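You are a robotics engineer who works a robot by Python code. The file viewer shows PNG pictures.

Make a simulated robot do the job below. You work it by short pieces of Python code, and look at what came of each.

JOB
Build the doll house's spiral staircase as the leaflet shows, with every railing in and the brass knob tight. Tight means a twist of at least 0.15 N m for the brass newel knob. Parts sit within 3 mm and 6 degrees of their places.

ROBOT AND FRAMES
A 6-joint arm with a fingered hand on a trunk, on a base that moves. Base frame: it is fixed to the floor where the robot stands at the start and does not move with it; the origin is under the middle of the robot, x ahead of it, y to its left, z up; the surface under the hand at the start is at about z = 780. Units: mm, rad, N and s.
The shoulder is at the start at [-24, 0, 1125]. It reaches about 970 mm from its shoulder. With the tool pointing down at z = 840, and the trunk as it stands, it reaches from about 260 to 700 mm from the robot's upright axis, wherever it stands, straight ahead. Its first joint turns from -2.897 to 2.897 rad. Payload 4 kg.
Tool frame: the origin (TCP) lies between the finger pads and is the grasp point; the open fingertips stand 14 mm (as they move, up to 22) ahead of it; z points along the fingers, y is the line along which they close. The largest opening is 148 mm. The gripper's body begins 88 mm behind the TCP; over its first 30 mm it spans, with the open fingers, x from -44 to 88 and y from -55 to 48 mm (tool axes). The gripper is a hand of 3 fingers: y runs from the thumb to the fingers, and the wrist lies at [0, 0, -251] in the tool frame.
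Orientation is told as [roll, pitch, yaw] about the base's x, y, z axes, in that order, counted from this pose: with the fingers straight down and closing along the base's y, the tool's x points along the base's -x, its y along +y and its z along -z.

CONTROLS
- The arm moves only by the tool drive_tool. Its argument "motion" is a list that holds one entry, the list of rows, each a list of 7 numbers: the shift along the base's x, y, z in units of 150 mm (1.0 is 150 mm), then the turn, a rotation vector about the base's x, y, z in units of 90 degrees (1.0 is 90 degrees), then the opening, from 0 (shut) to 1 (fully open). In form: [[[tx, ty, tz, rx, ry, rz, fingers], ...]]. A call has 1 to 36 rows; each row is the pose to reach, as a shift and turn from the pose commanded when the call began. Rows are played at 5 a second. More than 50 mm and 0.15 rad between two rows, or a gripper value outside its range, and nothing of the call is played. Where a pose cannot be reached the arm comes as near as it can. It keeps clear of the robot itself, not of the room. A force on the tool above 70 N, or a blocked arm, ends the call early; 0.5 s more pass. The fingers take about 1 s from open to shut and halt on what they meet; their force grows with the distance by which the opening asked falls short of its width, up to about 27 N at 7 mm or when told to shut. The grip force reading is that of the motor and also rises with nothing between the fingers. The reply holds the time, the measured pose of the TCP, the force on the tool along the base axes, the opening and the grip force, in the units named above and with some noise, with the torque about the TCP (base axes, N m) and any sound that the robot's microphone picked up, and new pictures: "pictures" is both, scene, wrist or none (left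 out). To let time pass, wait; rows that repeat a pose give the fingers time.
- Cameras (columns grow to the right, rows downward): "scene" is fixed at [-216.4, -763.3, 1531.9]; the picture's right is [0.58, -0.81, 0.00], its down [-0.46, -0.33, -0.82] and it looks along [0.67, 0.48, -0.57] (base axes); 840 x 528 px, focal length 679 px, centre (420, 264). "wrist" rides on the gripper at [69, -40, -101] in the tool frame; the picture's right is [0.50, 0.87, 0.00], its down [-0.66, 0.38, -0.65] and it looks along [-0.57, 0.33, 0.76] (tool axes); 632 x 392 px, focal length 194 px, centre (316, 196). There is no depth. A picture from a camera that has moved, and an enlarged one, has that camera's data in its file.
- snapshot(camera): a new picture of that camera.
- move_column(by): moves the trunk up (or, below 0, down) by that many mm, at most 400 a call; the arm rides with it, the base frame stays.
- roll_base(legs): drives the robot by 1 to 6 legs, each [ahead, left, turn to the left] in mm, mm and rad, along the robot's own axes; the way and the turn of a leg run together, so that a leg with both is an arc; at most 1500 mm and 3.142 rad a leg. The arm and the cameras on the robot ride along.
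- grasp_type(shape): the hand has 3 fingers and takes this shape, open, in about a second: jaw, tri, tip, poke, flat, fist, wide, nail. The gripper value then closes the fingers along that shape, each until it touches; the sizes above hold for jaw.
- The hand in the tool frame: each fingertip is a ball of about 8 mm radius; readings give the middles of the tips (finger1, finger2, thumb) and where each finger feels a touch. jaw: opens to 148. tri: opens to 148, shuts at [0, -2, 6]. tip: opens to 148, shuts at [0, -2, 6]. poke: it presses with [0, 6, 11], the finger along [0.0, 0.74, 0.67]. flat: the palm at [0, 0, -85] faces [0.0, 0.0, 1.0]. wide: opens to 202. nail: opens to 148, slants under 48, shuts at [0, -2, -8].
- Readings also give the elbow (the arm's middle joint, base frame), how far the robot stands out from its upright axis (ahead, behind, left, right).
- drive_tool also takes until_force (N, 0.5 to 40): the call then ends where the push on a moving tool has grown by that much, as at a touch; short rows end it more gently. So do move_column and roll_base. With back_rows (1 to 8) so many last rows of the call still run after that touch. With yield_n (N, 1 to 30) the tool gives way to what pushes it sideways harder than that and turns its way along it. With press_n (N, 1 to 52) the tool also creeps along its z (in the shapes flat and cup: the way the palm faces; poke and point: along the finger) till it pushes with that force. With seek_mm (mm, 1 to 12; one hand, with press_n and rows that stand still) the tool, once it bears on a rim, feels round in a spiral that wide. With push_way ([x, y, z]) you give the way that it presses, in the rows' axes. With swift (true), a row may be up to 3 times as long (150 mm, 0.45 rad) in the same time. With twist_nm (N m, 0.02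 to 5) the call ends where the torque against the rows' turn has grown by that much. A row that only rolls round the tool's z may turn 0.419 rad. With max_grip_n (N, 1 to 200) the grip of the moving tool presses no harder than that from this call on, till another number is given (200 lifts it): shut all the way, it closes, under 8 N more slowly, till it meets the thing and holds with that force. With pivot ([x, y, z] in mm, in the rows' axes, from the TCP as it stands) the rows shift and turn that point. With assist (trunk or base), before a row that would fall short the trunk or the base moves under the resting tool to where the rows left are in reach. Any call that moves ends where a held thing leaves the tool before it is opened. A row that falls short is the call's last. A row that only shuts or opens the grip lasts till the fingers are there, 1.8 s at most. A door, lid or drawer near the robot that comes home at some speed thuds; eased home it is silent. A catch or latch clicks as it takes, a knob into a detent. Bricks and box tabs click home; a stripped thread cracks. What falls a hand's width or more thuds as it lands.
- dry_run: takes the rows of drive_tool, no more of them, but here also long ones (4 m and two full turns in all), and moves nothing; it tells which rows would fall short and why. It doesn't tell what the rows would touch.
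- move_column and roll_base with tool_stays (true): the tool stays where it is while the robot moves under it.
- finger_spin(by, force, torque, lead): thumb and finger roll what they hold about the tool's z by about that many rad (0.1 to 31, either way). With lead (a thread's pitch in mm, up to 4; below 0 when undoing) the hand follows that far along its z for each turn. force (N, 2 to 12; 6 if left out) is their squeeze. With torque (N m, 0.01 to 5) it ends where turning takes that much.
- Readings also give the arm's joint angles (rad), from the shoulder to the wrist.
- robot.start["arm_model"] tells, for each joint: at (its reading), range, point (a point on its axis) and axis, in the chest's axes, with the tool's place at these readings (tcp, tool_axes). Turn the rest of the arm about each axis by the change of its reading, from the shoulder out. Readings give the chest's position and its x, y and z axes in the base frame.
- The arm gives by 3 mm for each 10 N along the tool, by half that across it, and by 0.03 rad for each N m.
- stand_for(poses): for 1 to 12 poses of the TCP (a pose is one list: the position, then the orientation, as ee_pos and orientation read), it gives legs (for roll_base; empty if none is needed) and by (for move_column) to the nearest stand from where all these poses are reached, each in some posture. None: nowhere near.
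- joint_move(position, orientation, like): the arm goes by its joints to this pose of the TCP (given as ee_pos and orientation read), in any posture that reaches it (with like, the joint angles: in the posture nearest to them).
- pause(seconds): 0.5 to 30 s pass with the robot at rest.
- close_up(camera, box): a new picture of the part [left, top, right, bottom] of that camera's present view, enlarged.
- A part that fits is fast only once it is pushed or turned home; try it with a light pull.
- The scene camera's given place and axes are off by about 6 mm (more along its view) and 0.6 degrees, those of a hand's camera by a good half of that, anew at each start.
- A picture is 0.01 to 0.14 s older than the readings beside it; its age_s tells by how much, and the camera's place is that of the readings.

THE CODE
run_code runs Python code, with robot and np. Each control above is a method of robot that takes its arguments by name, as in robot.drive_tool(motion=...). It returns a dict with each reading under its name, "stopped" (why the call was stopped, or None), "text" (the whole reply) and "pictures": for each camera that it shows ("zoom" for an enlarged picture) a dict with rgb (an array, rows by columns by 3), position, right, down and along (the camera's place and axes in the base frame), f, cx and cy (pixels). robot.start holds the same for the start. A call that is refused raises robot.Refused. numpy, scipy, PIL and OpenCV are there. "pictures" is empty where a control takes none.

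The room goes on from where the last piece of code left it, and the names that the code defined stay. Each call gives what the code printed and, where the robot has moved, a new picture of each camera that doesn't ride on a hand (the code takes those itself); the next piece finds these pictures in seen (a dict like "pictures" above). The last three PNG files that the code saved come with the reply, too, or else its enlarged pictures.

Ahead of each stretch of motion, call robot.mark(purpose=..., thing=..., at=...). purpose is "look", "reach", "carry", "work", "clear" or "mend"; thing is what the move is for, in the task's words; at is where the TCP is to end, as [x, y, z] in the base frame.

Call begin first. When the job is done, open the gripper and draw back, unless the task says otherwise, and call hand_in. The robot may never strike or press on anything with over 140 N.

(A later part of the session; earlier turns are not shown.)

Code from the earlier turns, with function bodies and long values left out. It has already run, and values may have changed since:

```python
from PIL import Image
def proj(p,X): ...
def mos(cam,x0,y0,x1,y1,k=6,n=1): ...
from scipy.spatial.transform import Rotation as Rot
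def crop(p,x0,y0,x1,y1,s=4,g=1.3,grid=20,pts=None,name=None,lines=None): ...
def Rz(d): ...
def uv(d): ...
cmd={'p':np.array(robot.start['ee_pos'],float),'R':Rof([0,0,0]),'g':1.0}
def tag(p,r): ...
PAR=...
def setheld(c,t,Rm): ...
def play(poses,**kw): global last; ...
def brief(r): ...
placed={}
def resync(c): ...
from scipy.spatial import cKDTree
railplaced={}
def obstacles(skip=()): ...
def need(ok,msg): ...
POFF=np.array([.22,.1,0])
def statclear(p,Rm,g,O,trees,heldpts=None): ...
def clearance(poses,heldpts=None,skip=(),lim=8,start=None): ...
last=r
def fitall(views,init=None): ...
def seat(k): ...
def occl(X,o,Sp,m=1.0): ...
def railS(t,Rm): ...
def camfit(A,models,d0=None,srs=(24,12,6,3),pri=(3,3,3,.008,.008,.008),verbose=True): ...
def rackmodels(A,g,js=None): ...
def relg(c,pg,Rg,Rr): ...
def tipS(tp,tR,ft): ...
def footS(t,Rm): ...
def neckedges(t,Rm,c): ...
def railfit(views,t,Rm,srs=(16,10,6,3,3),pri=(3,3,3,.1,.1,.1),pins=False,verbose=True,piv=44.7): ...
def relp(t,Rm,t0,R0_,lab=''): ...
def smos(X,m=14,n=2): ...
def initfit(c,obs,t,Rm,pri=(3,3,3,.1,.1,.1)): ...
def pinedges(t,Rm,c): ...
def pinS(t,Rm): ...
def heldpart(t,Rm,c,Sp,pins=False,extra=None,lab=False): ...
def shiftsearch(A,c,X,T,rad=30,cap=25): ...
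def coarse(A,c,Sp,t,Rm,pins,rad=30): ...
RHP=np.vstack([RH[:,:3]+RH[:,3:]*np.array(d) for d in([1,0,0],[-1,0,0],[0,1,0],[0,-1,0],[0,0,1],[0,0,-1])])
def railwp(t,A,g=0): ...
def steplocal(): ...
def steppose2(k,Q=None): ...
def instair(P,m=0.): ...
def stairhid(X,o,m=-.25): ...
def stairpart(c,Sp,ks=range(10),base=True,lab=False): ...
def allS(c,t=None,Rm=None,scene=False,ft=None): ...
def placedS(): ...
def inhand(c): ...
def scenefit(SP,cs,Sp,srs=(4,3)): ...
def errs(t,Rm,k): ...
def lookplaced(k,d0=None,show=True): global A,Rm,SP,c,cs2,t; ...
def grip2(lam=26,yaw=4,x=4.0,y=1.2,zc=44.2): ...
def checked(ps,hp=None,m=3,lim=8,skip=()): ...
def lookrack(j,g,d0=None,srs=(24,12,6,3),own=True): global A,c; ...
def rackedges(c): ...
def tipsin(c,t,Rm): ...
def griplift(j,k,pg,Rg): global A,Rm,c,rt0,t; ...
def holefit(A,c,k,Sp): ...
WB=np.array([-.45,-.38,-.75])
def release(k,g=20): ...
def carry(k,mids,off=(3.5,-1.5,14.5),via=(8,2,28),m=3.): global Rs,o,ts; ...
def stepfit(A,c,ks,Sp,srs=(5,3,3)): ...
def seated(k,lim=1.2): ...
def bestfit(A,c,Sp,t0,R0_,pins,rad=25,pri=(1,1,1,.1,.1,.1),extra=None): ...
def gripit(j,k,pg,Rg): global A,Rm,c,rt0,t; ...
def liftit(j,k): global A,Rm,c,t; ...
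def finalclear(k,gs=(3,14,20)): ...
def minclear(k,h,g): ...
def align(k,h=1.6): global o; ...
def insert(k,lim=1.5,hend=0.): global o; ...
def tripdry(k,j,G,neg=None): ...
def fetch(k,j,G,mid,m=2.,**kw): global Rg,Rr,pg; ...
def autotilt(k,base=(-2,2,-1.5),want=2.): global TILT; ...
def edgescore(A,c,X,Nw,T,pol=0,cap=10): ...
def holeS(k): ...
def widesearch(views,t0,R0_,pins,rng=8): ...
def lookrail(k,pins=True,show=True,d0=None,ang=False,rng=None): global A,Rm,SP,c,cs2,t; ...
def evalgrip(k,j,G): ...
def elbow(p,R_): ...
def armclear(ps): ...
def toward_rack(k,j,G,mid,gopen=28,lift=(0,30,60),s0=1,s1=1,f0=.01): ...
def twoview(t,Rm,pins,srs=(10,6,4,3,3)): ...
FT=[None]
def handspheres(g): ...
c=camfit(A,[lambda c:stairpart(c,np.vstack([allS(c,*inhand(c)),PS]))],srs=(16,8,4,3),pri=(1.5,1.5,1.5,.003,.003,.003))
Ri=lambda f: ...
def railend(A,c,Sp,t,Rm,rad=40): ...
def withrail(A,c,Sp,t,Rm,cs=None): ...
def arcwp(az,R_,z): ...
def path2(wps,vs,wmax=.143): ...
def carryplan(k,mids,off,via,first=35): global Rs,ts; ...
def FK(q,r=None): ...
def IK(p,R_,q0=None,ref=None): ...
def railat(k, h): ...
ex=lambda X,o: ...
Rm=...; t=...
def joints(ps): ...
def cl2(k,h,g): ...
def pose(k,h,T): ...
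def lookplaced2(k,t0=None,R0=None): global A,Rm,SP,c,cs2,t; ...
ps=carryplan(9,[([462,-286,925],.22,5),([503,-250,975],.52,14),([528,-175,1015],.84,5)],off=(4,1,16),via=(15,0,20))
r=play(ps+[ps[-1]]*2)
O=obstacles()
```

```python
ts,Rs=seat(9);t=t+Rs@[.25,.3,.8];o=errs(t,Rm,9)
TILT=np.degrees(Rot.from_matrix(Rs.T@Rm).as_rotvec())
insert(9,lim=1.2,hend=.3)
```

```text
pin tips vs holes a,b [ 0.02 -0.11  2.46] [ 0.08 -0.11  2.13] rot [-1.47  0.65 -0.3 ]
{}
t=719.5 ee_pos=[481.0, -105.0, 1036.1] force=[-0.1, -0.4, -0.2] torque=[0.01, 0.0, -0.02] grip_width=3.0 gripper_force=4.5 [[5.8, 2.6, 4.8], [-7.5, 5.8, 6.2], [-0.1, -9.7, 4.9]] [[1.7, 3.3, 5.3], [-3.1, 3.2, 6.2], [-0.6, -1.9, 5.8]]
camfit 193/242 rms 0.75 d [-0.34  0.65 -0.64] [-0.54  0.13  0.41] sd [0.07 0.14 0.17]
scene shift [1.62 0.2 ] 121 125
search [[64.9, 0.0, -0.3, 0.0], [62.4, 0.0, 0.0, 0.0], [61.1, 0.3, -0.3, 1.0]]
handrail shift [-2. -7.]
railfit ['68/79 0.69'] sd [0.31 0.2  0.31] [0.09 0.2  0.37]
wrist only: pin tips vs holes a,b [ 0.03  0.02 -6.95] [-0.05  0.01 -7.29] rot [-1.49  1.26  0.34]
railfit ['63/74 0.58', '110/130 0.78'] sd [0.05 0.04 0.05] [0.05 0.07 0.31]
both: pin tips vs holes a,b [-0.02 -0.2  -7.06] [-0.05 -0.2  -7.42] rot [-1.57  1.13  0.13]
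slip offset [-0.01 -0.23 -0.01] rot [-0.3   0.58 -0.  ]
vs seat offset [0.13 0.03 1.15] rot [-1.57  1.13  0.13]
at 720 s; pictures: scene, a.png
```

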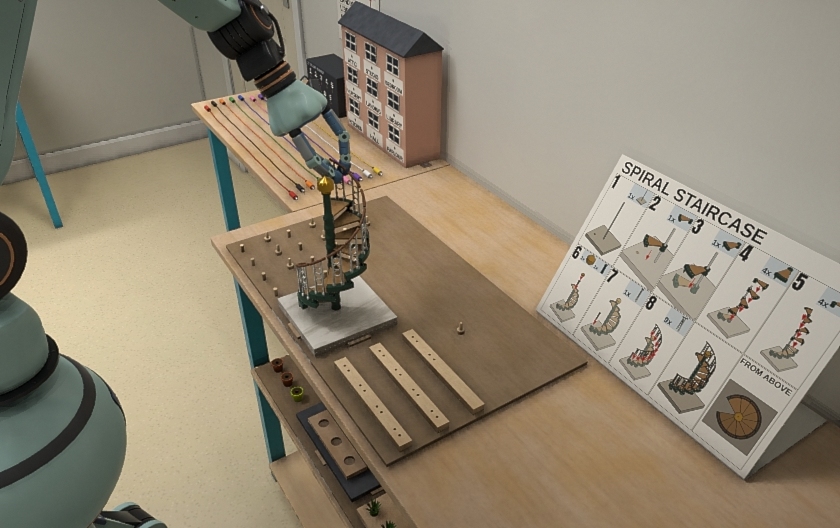

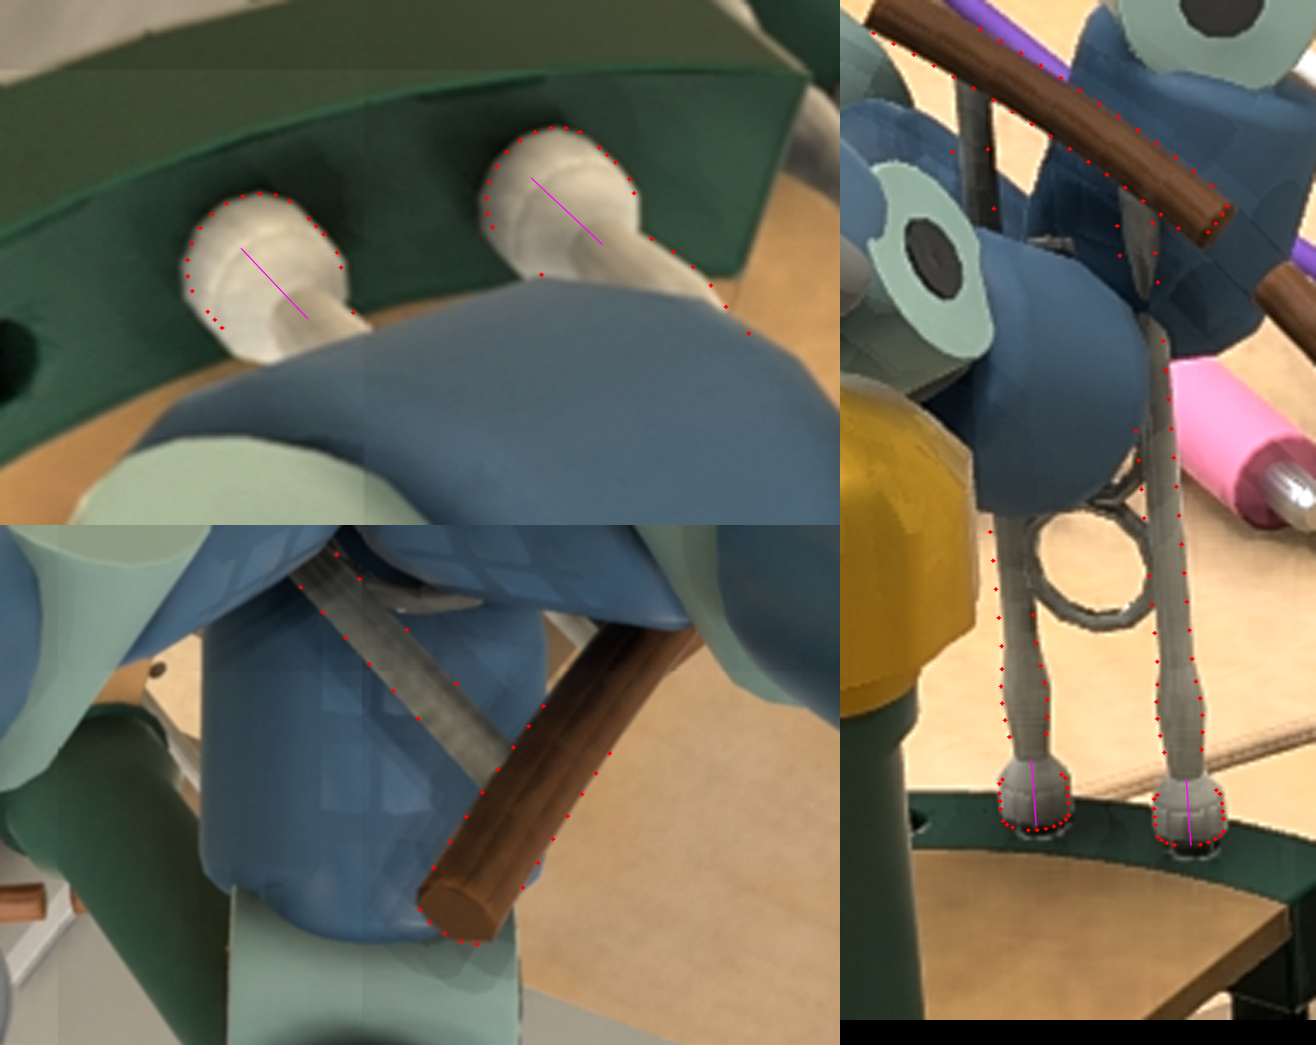

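```python
FT[0]=None;resync(c);O=obstacles();tr={n:cKDTree(v[0]) for n,v in O.items()};Rs=seat(9)[1]
cl={n:round(v,1) for n,v in statclear(cmd['p'],cmd['R'],20/148,O,tr).items() if v<8};print(cl);need(all(v>0 for v in cl.values()),'clear')
p0=cmd['p'].copy();R0_=cmd['R'].copy()
robot.mark(purpose='clear',thing='tenth railing',at=[float(x) for x in p0+Rs@[0,45,90]])
r=play([(p0,R0_,x/148) for x in (7,13,20,20)]);print(brief(r),r['fingertips'],r.get('touch'))
lookplaced2(9);tipsin(c,t,Rm);railplaced[9]=seat(9);seated(9)
```

```text
{('rail9', 'tip'): 6.0, ('knob', 'finger'): 6.2}
t=721.2 ee_pos=[481.1, -105.0, 1036.2] force=[0.0, -0.3, -0.2] mean force=[0.03, -0.16, 0.06] torque=[0.02, 0.02, 0.0] grip_width=19.6 gripper_force=0.0 [[16.8, 8.7, 5.2], [-15.8, 9.6, 6.0], [0.3, -18.2, 6.3]] None
camfit 165/205 rms 0.72 d [-0.62  0.52 -0.73] [-0.31  0.09  0.41] sd [0.05 0.15 0.15]
scene shift [ 1.91 -0.26] 122 124
railfit ['85/106 0.61', '107/134 0.82'] sd [0.08 0.05 0.05] [0.06 0.09 0.25]
vs seat offset [ 0.04 -0.41  0.25] rot [-0.86  0.16 -4.09]
tips in railing frame [[14.9, -8.3, 51.6], [-15.2, 1.3, 43.5], [10.8, 18.1, 34.8]]
Traceback (most recent call last):
  File "code288", line 6, in <module>
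    lookplaced2(9);tipsin(c,t,Rm);railplaced[9]=seat(9);seated(9)
                                                        ~~~~~~^^^
  File "code212", line 2, in seated
    ts,Rs=seat(k);need(np.linalg.norm(t-ts)<lim and np.degrees(Rot.from_matrix(Rm@Rs.T).magnitude())<3.5,'not seated')
                  ~~~~^^^^^^^^^^^^^^^^^^^^^^^^^^^^^^^^^^^^^^^^^^^^^^^^^^^^^^^^^^^^^^^^^^^^^^^^^^^^^^^^^^^^^^^^^^^^^^^^
  File "code37", line 4, in need
    if not ok: raise Halt(msg)
               ^^^^^^^^^^^^^^^
Halt: not seated
at 721 s; pictures: scene, a.png
```

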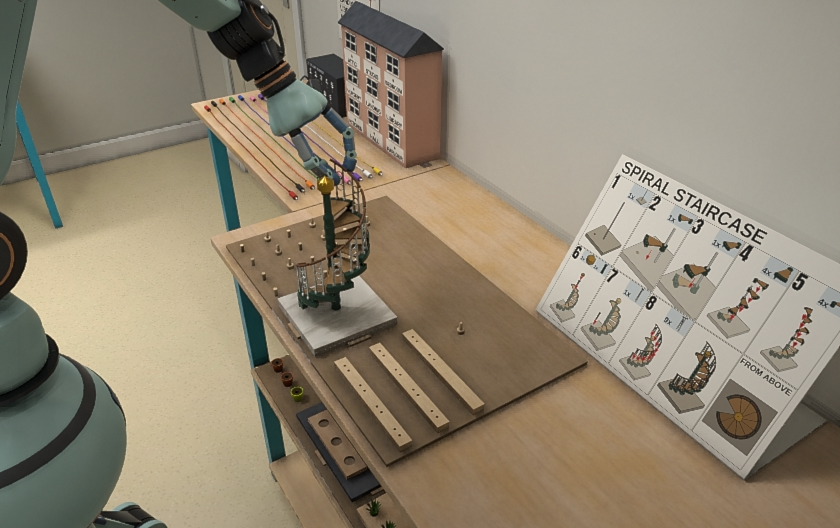

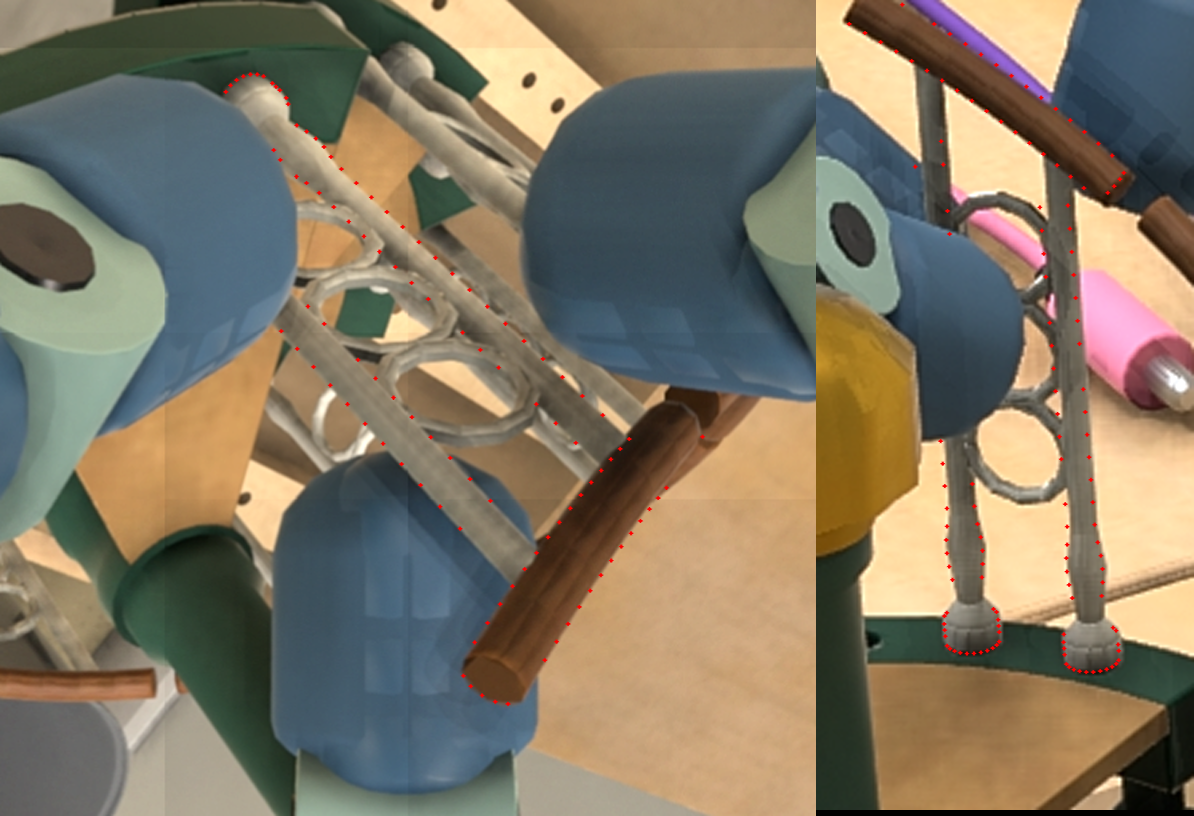

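```python
resync(c);Rs=seat(9)[1];p0=cmd['p'].copy();R0_=cmd['R'].copy()
wps=[(p0+Rs@[1,5,10],R0_,23/148),(p0+Rs@[1.5,18,34],R0_,27/148),(p0+Rs@[3,42,76],R0_,50/148),(p0+Rs@[4,66,116],R0_,80/148)]
ps=path2(wps,[10,18,28,30]);checked(ps,m=2)
robot.mark(purpose='clear',thing='tenth railing',at=[float(x) for x in ps[-1][0]])
r=play(ps+[ps[-1]]*2);print(brief(r))
WA=tag(mos('wrist',180,40,440,260),last);SA=mos('scene',270,140,400,360)
Image.fromarray(WA['rgb']).save('w.png');Image.fromarray(SA['rgb']).save('s.png')
```

```text
8 rows {('rail9', 'tip'): (7.8, 0), ('rail10', 'tip'): (3.3, 0)}
t=723.3 ee_pos=[459.8, -43.5, 1150.5] force=[-0.4, 0.2, 0.1] mean force=[-0.35, -0.06, 0.12] torque=[0.01, 0.01, -0.01] grip_width=79.4 gripper_force=0.0
at 723 s; pictures: scene, w.png, s.png
```

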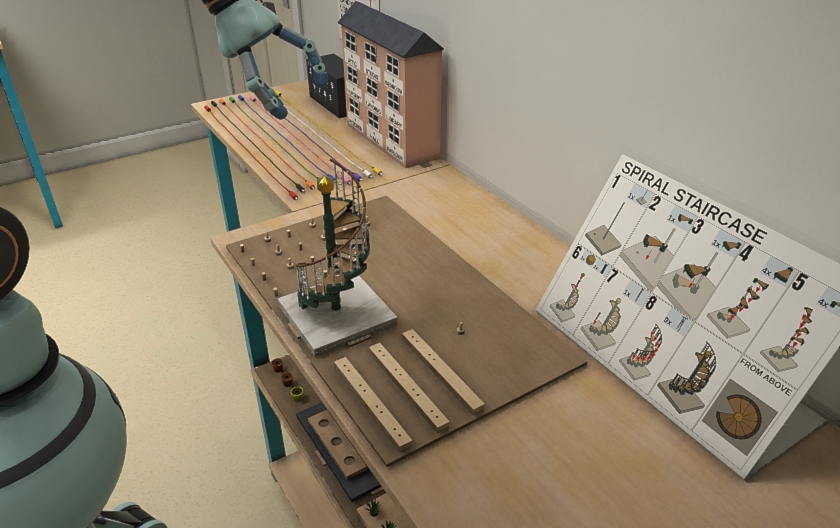

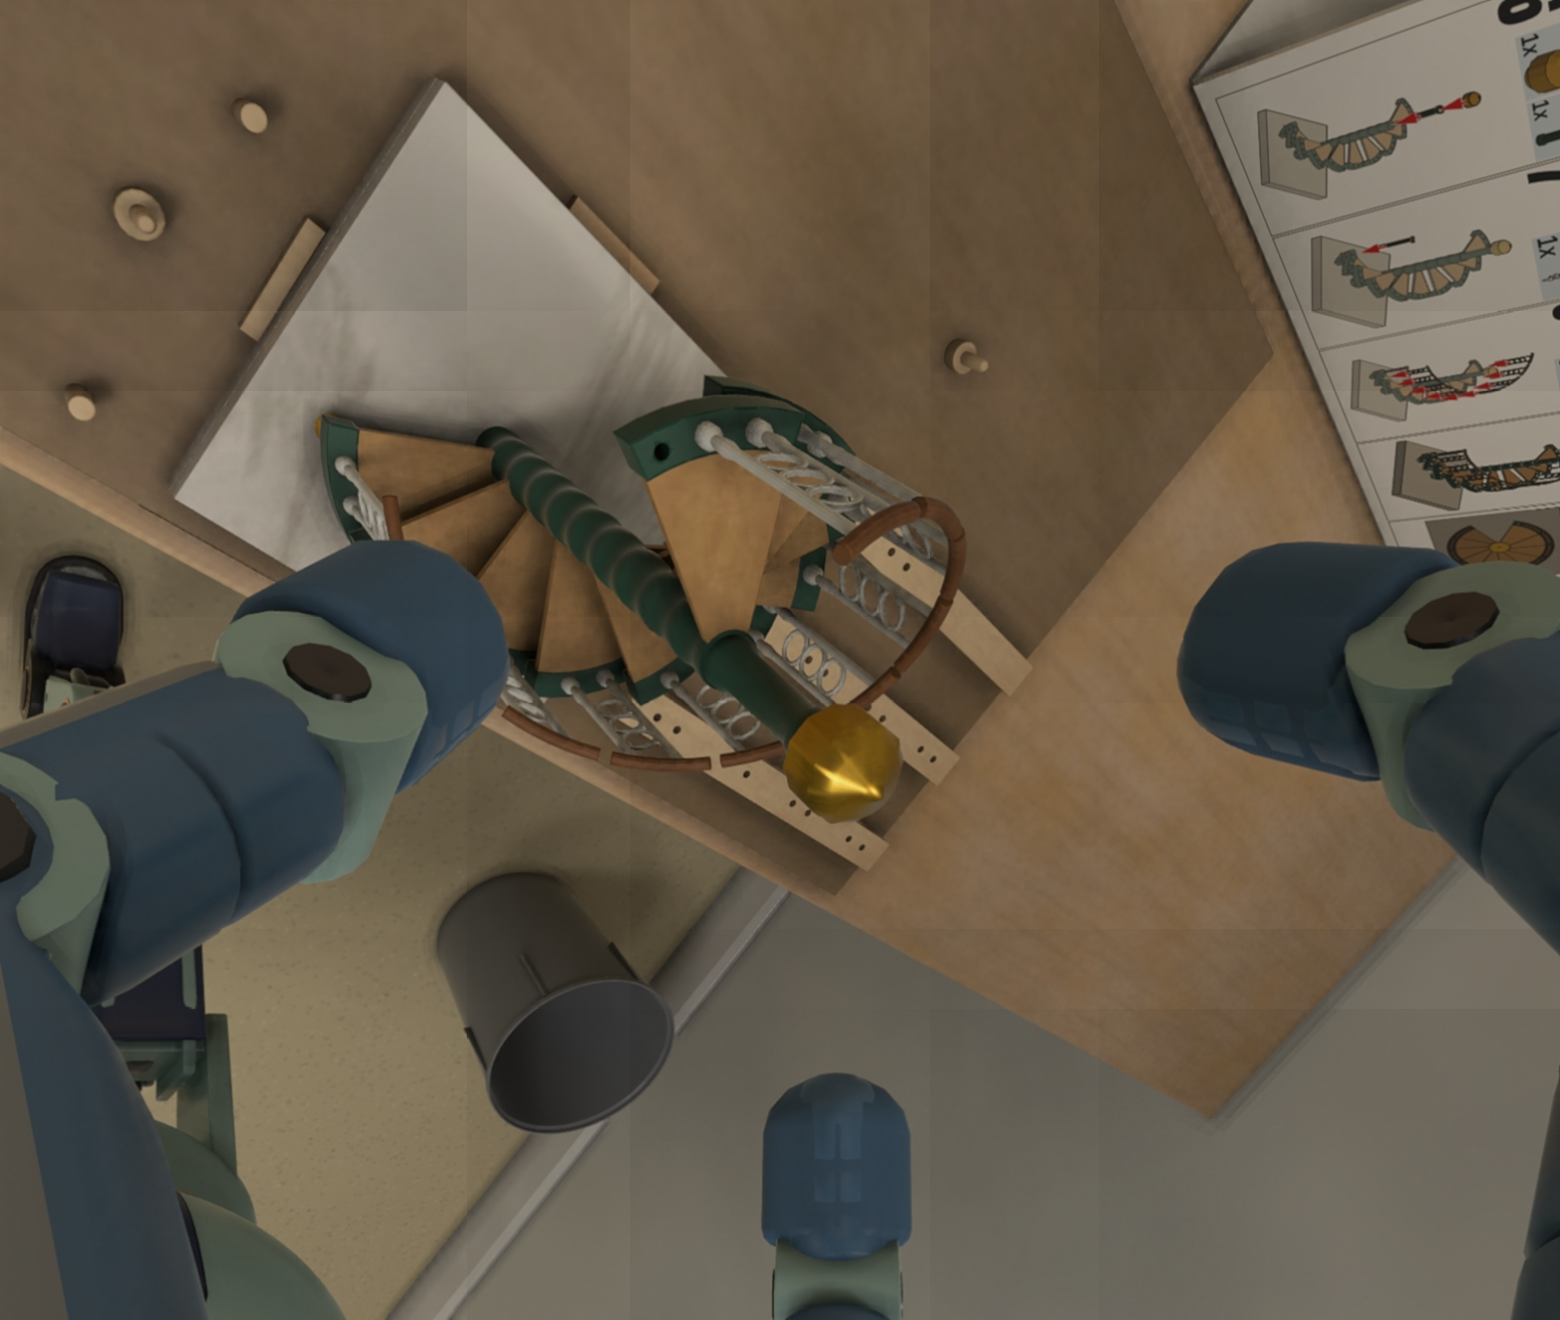

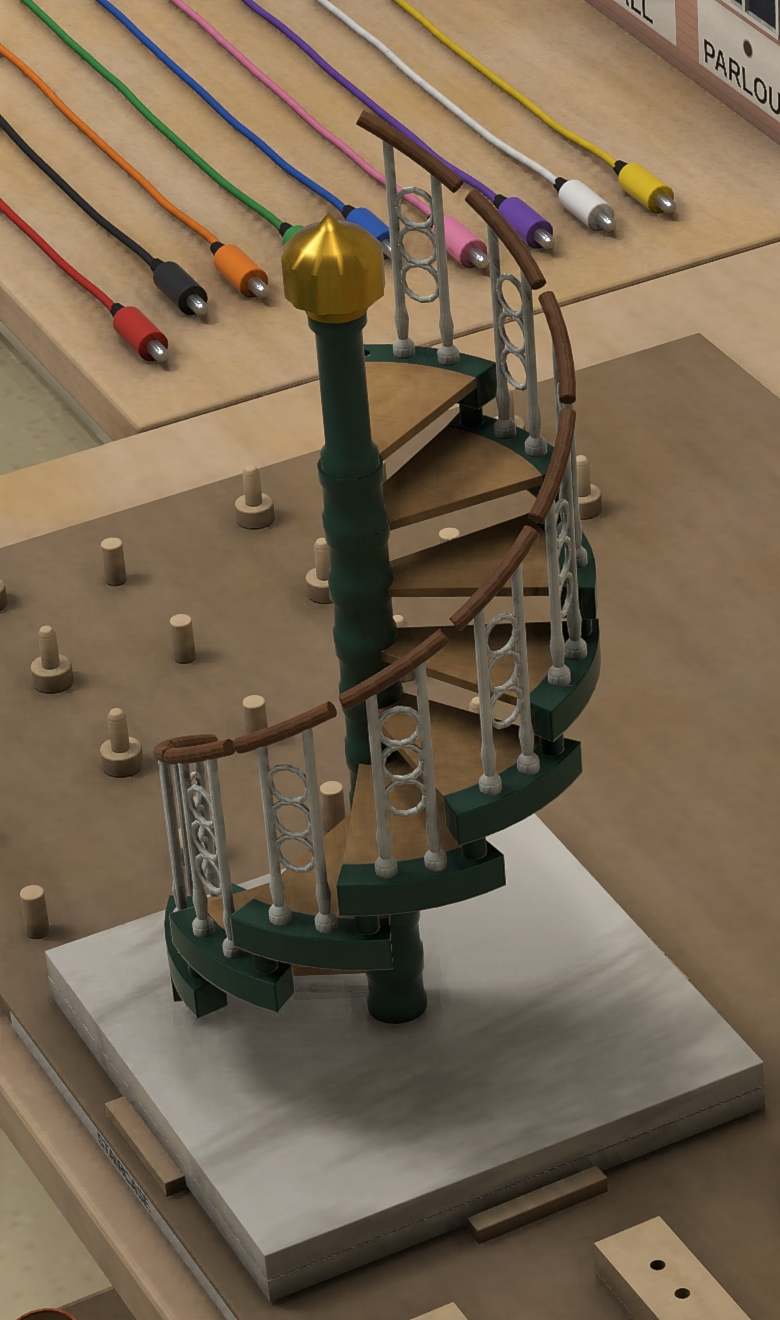

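```python
import copy
PARsave=copy.deepcopy(PAR);placedsave=copy.deepcopy(placed)
cams=fitall([WA,SA])
print(PAR['base'],PAR['ptilt'],POFF)
```

```text
tv0 f_base 55/56 rms 0.25;  tv0 f_lev 32/34 rms 0.60;  tv0 f_lev 6/7 rms 0.77;  tv0 f_lev 9/16 rms 0.35;  tv0 f_lev 41/44 rms 0.43;  tv0 f_lev 24/26 rms 0.32;  tv0 f_lev 6/13 rms 0.65;  tv0 f_lev 18/21 rms 0.65;  tv0 f_lev 15/26 rms 0.47;  tv0 f_lev 3/7 rms 0.64;  tv0 f_lev 51/65 rms 0.63;  tv1 f_base 79/81 rms 0.27;  tv1 f_lev 6/12 rms 0.92;  tv1 f_lev 2/7 rms 0.98;  tv1 f_lev 29/37 rms 0.65;  tv1 f_lev 21/23 rms 0.49;  tv1 f_lev 27/34 rms 0.62;  tv1 f_lev 27/33 rms 0.58;  tv1 f_lev 30/42 rms 0.82;  tv1 f_lev 23/36 rms 0.83;  tv1 f_lev 47/53 rms 0.62;  tv1 f_lev 48/55 rms 0.35;
base [-0.57  0.14 -0.   -0.96 -0.  ]
1 [112.2  826.31] vs nominal -0.14 [0.12 0.05]
2 [140.38 844.2 ] vs nominal -1.96 [0.29 0.05]
3 [173.76 862.08] vs nominal 1.42 [0.12 0.05]
4 [201.53 879.97] vs nominal -0.81 [0.18 0.06]
5 [232.75 897.86] vs nominal 0.41 [0.15 0.06]
6 [263.18 915.75] vs nominal 0.84 [0.15 0.06]
7 [292.81 933.65] vs nominal 0.47 [0.16 0.06]
8 [323.2  951.56] vs nominal 0.86 [0.13 0.06]
9 [352.61 969.46] vs nominal 0.27 [0.15 0.05]
10 [383.7  987.36] vs nominal 1.36 [0.1  0.06]
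[ 427.2157443  -133.50249418  808.4265541   -22.66015034  151.09056397] [-0.03999683  0.15009239] [0.22 0.1  0.  ]
at 723 s; pictures: none, as the robot has not moved
```

```python
for k in range(10): PAR[f'st{k}']=PARsave[f'st{k}'].copy()
placed.update(placedsave)
cw,cs_=cams
print({k:type(v) for k,v in cw.items()}.keys())
cw=dict(cw);cs_=dict(cs_)
try:
    cW=camfit(WA,[lambda c:stairpart(c,np.vstack([allS(c),placedS()]))],srs=(10,6,4,3),pri=(1.5,1.5,1.5,.003,.003,.003));HS=allS(cW)
except Exception as e: print('err',e);HS=np.zeros((0,4))
KS=np.array([[427.4,-133.1,1044,13.],[427.4,-133.1,1050,11.]]+[[427.3,-133.2,z,8.5] for z in np.arange(812,1036,4.)])
cur={k:(seat(k)[0]+seat(k)[1]@[-.3,0,0],seat(k)[1]) for k in range(10)};PW=[];PSn=[]
for it in range(2):
    PW=[];PSn=[]
    for k in range(10):
        PS=np.vstack([railS(*v) for i,v in cur.items() if i!=k]+[KS])
        ex=lambda X,o:stairhid(X,o)|occl(X,o,PS,.4)
        t_,R__=railfit([(WA,cw,HS,ex),(SA,cs_,KS,ex)],*cur[k],srs=(5,4,3),pins=False,pri=(.5,.5,1,.06,.06,.06),piv=0,verbose=False);cur[k]=(t_,R__)
        if it==1:
            an=PAR['base'][3]+135+30*k-2.5;Rn=Rz(an);tn=np.r_[PAR['base'][:2]+POFF[:2],PAR['base'][2]+17.88*(k+1)]+56.15*uv(an)
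            e0=Rn.T@(t_-tn);e1=Rn.T@(t_+R__@[0,0,30]-tn)-[0,0,30];e2=Rn.T@(t_+R__@[0,0,62]-tn)-[0,0,62]
            print(k+1,[len(p) for p in railfit.pts],np.round(railfit.frac,2),'foot',e0.round(1),'mid',e1.round(1),'top',e2.round(1),'rot',np.degrees(Rot.from_matrix(Rn.T@R__).as_rotvec()).round(1))
            if len(railfit.pts)==2: PW.append(railfit.pts[0]);PSn.append(railfit.pts[1])
crop(WA,280,350,1000,850,s=2,g=1.5,grid=0,pts=proj(cw,np.vstack(PW)),name='w.png');crop(SA,120,80,640,1060,s=1.6,g=1.4,grid=0,pts=proj(cs_,np.vstack(PSn)),name='s.png')
```

```text
dict_keys(['position', 'right', 'down', 'along', 'f', 'cx', 'cy', 'tp', 'tR'])
camfit 411/445 rms 0.65 d [-0.59 -0.23 -1.91] [-0.13 -0.11  0.05] sd [0.1  0.16 0.13]
1 [106, 43] [0.88 0.98] foot [ 0.1  0.5 -0.4] mid [-0.   0.2 -0.4] top [-0.2 -0.1 -0.4] rot [ 0.6 -0.2  1. ]
2 [5, 87] [1.  0.7] foot [0.2 0.5 0.1] mid [0.1 0.6 0.1] top [0.1 0.7 0.1] rot [-0.2 -0.2 -1.5]
3 [94, 140] [0.81 0.89] foot [ 0.1 -0.4 -0.4] mid [ 0.1 -0.2 -0.4] top [ 0.1  0.1 -0.4] rot [-0.4  0.1  1.8]
4 [134, 156] [0.78 0.87] foot [-0.7  0.4 -0.4] mid [-0.4  0.6 -0.4] top [-0.2  0.7 -0.4] rot [-0.3  0.4  1.1]
5 [63, 158] [0.71 0.9 ] foot [-0.5  1.  -0.1] mid [-0.2  1.  -0.1] top [ 0.   1.  -0.1] rot [ 0.   0.5 -0.8]
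6 [82, 157] [0.79 0.87] foot [-0.2  1.5 -0.1] mid [-0.1  1.4 -0.1] top [-0.   1.3 -0.1] rot [0.2 0.2 0.8]
7 [119, 150] [0.92 0.83] foot [0.1 1.  0.2] mid [-0.1  1.1  0.2] top [-0.3  1.2  0.2] rot [-0.2 -0.3 -0.1]
8 [68, 74] [0.84 0.86] foot [ 0.5  1.4 -0.1] mid [ 0.3  1.2 -0.1] top [-0.   0.9 -0.1] rot [ 0.5 -0.5 -0.4]
9 [121, 162] [0.81 0.88] foot [ 0.4  1.3 -0. ] mid [ 0.3  1.2 -0. ] top [ 0.1  1.1 -0. ] rot [ 0.2 -0.3 -0.4]
10 [163, 136] [0.9 0.9] foot [0.4 1.1 0.7] mid [0.5 1.3 0.7] top [0.7 1.5 0.7] rot [-0.3  0.2 -1.3]
at 723 s; pictures: w.png, s.png
```

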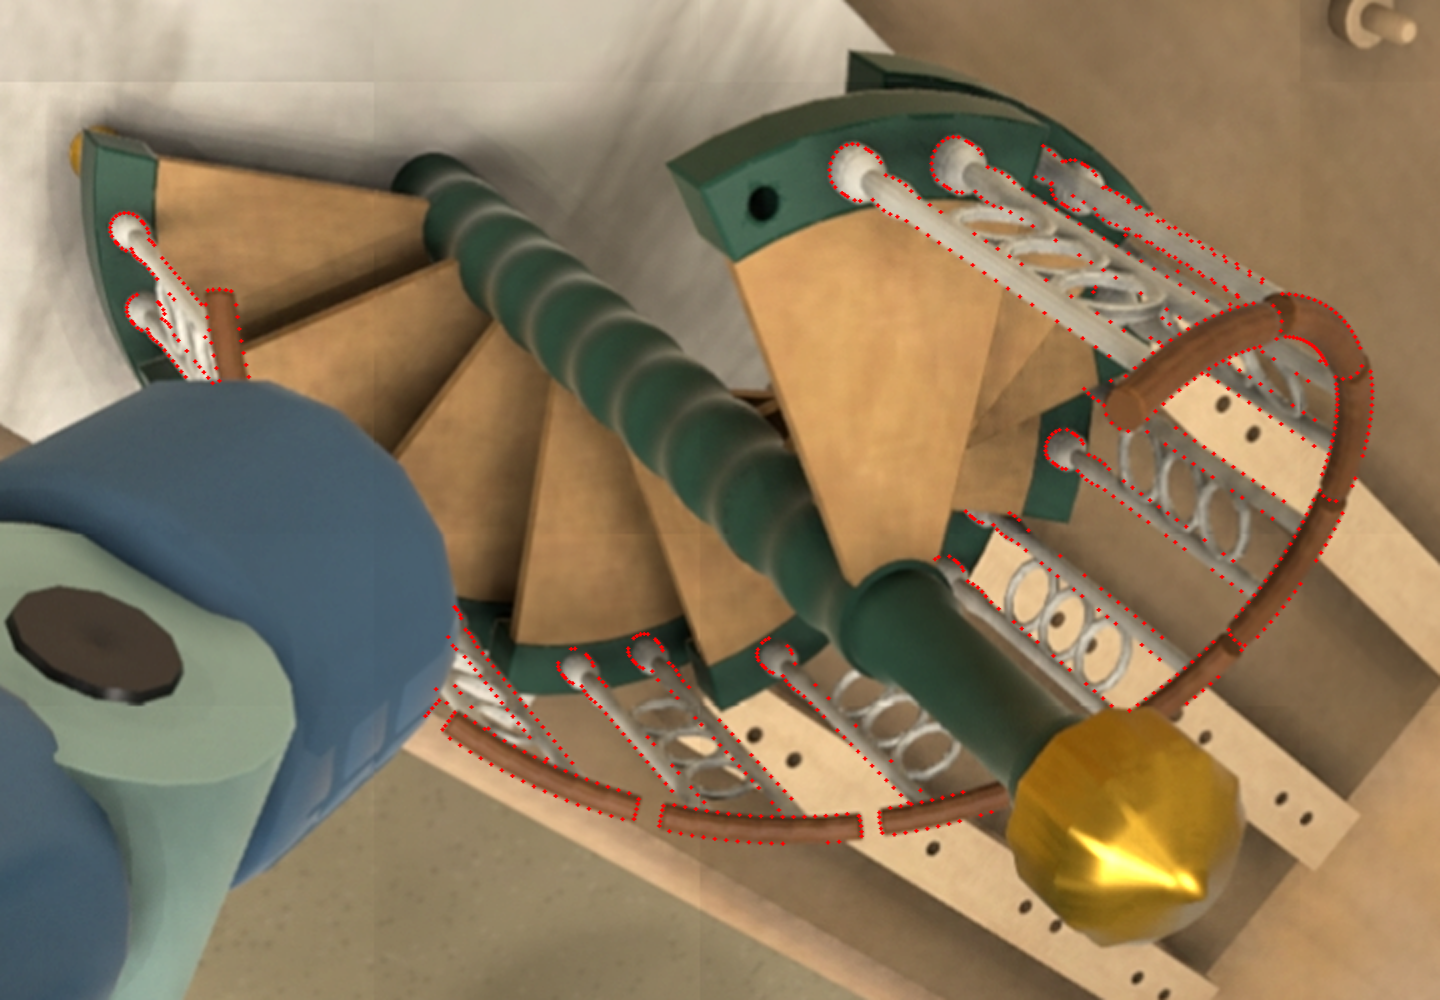

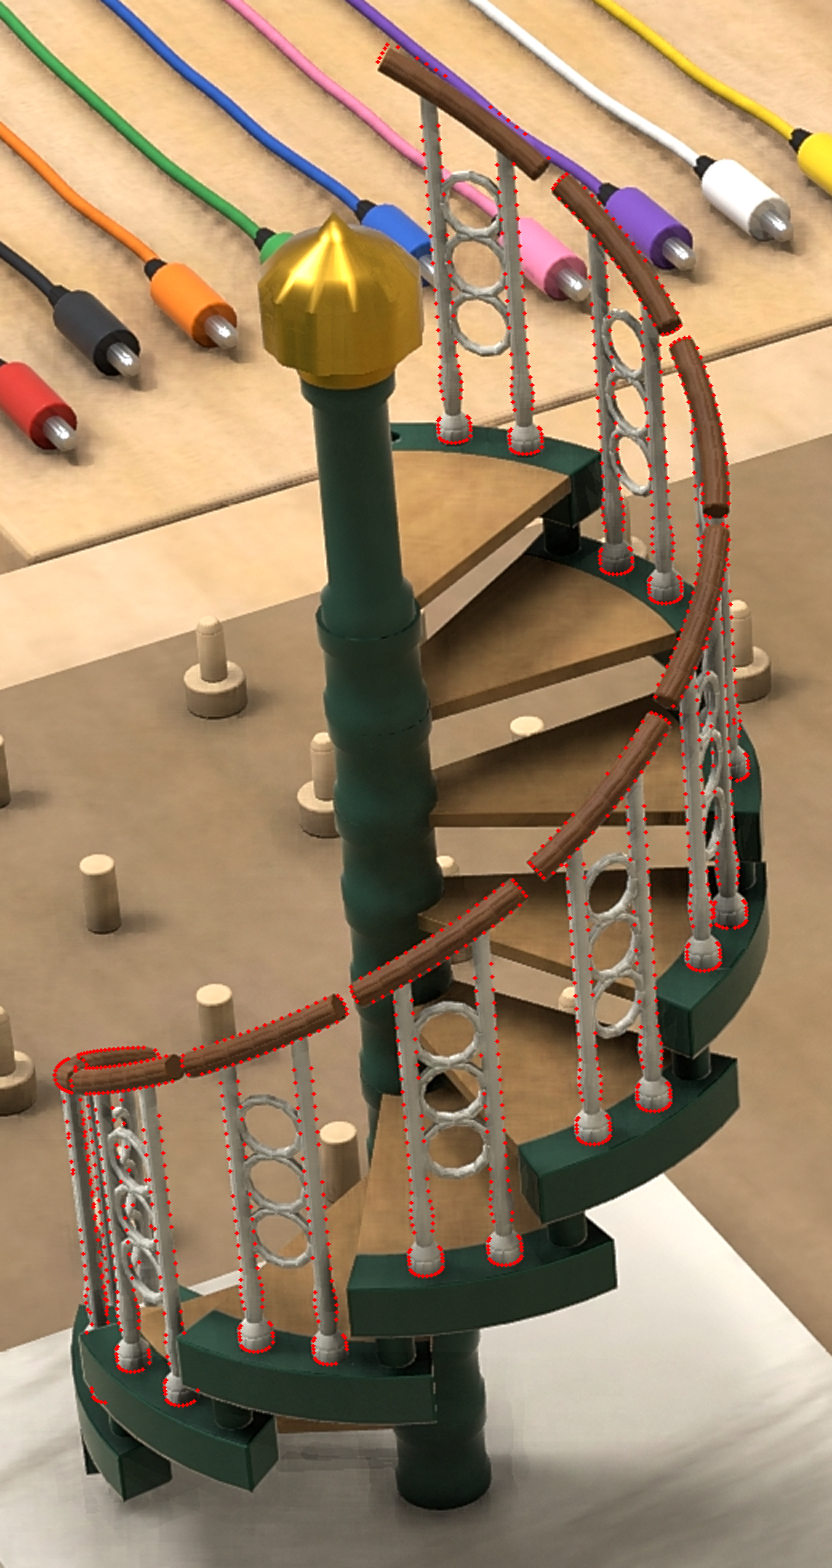

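```python
L=mos('scene',535,150,840,485,k=5);Image.fromarray(L['rgb']).save('a.png');print(last['grip_width'],last.get('touch'),last['ee_pos'])
```

```text
79.4 None [459.8, -43.5, 1150.5]
at 723 s; pictures: a.png
```

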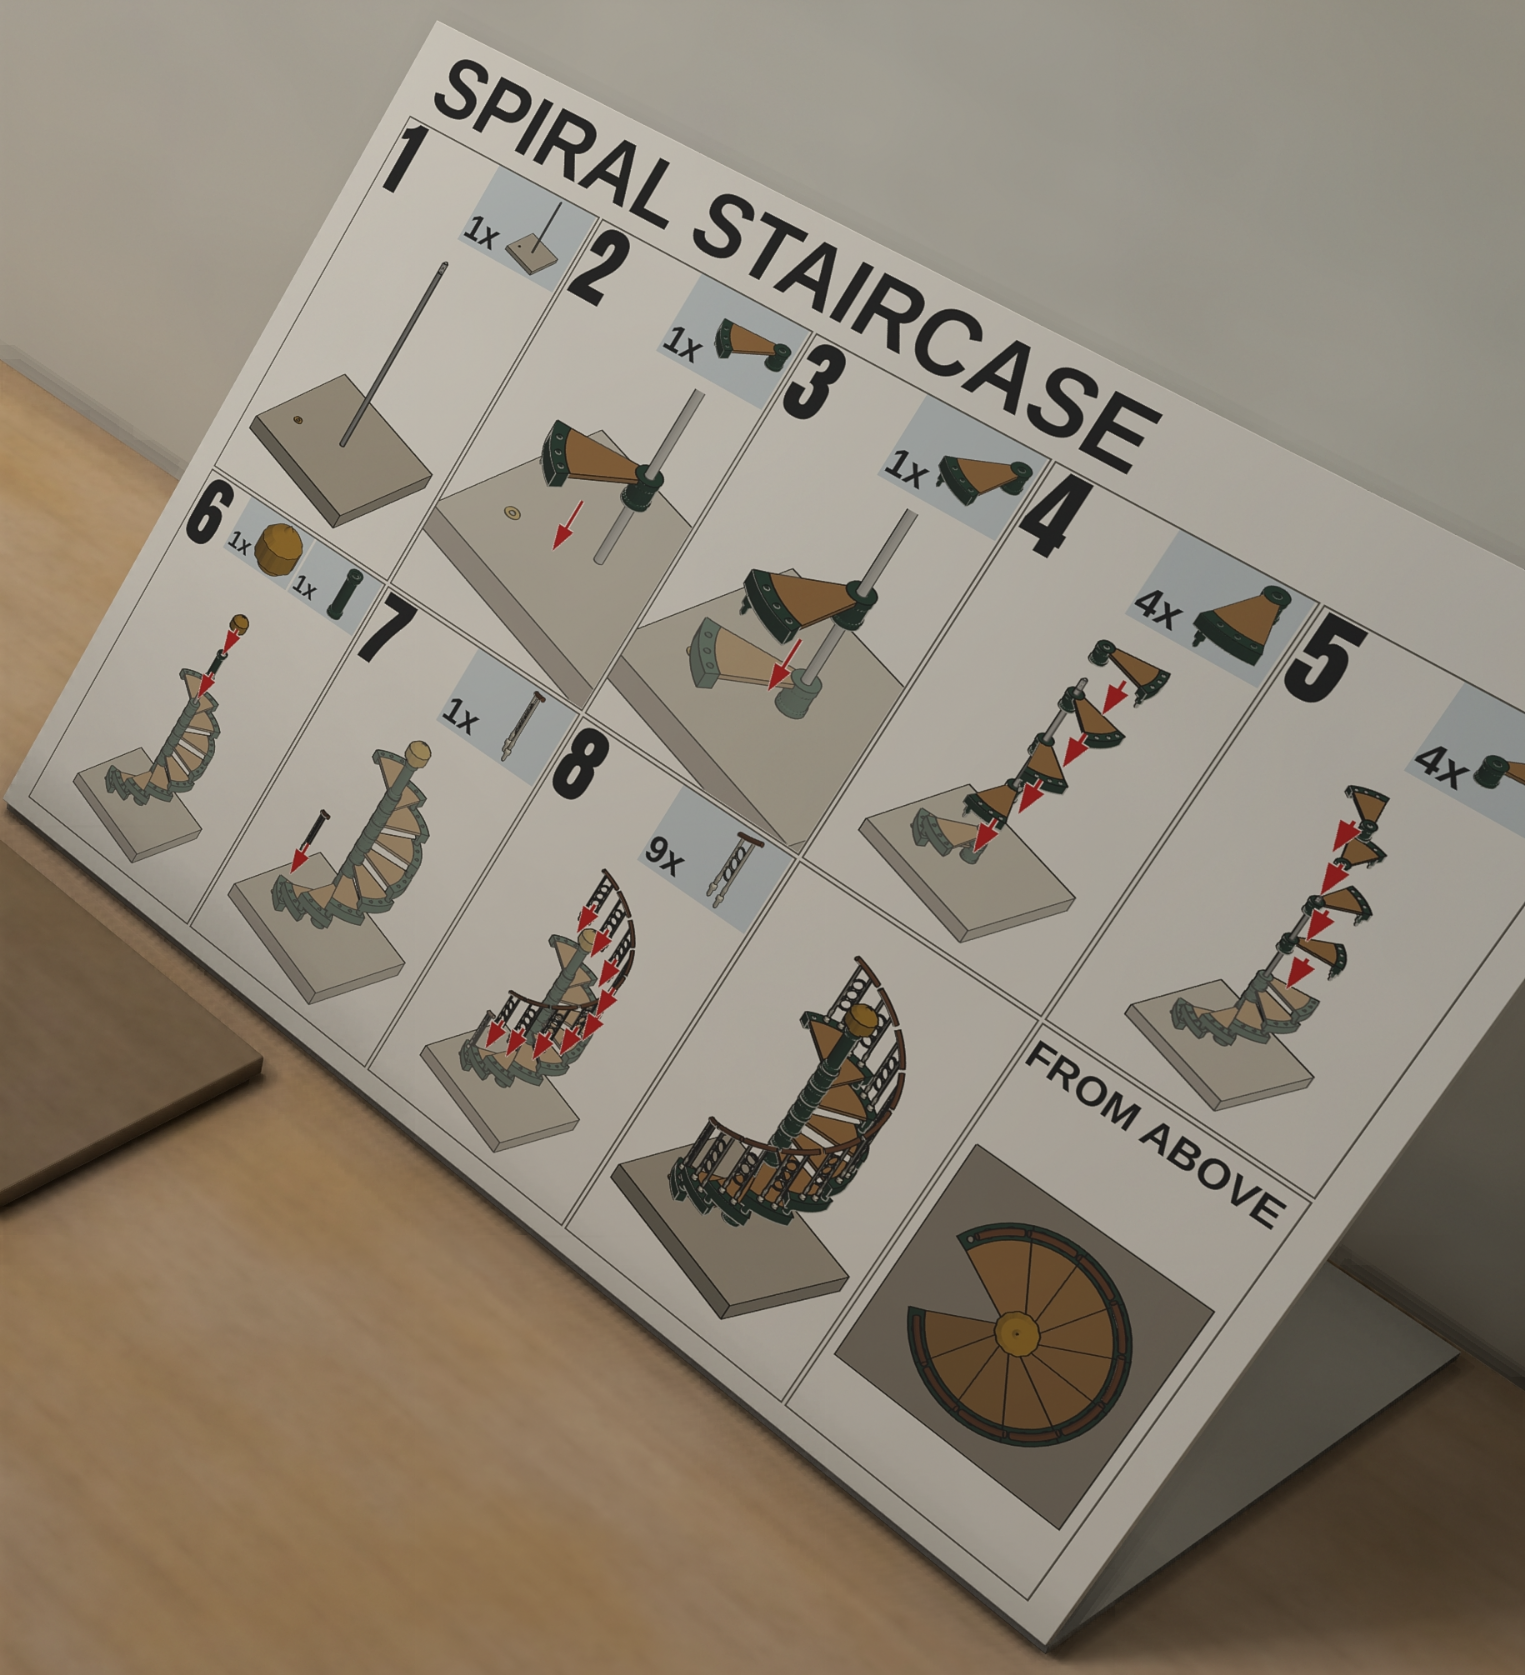

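Request:
hand_in()

```text
Handed in.
```

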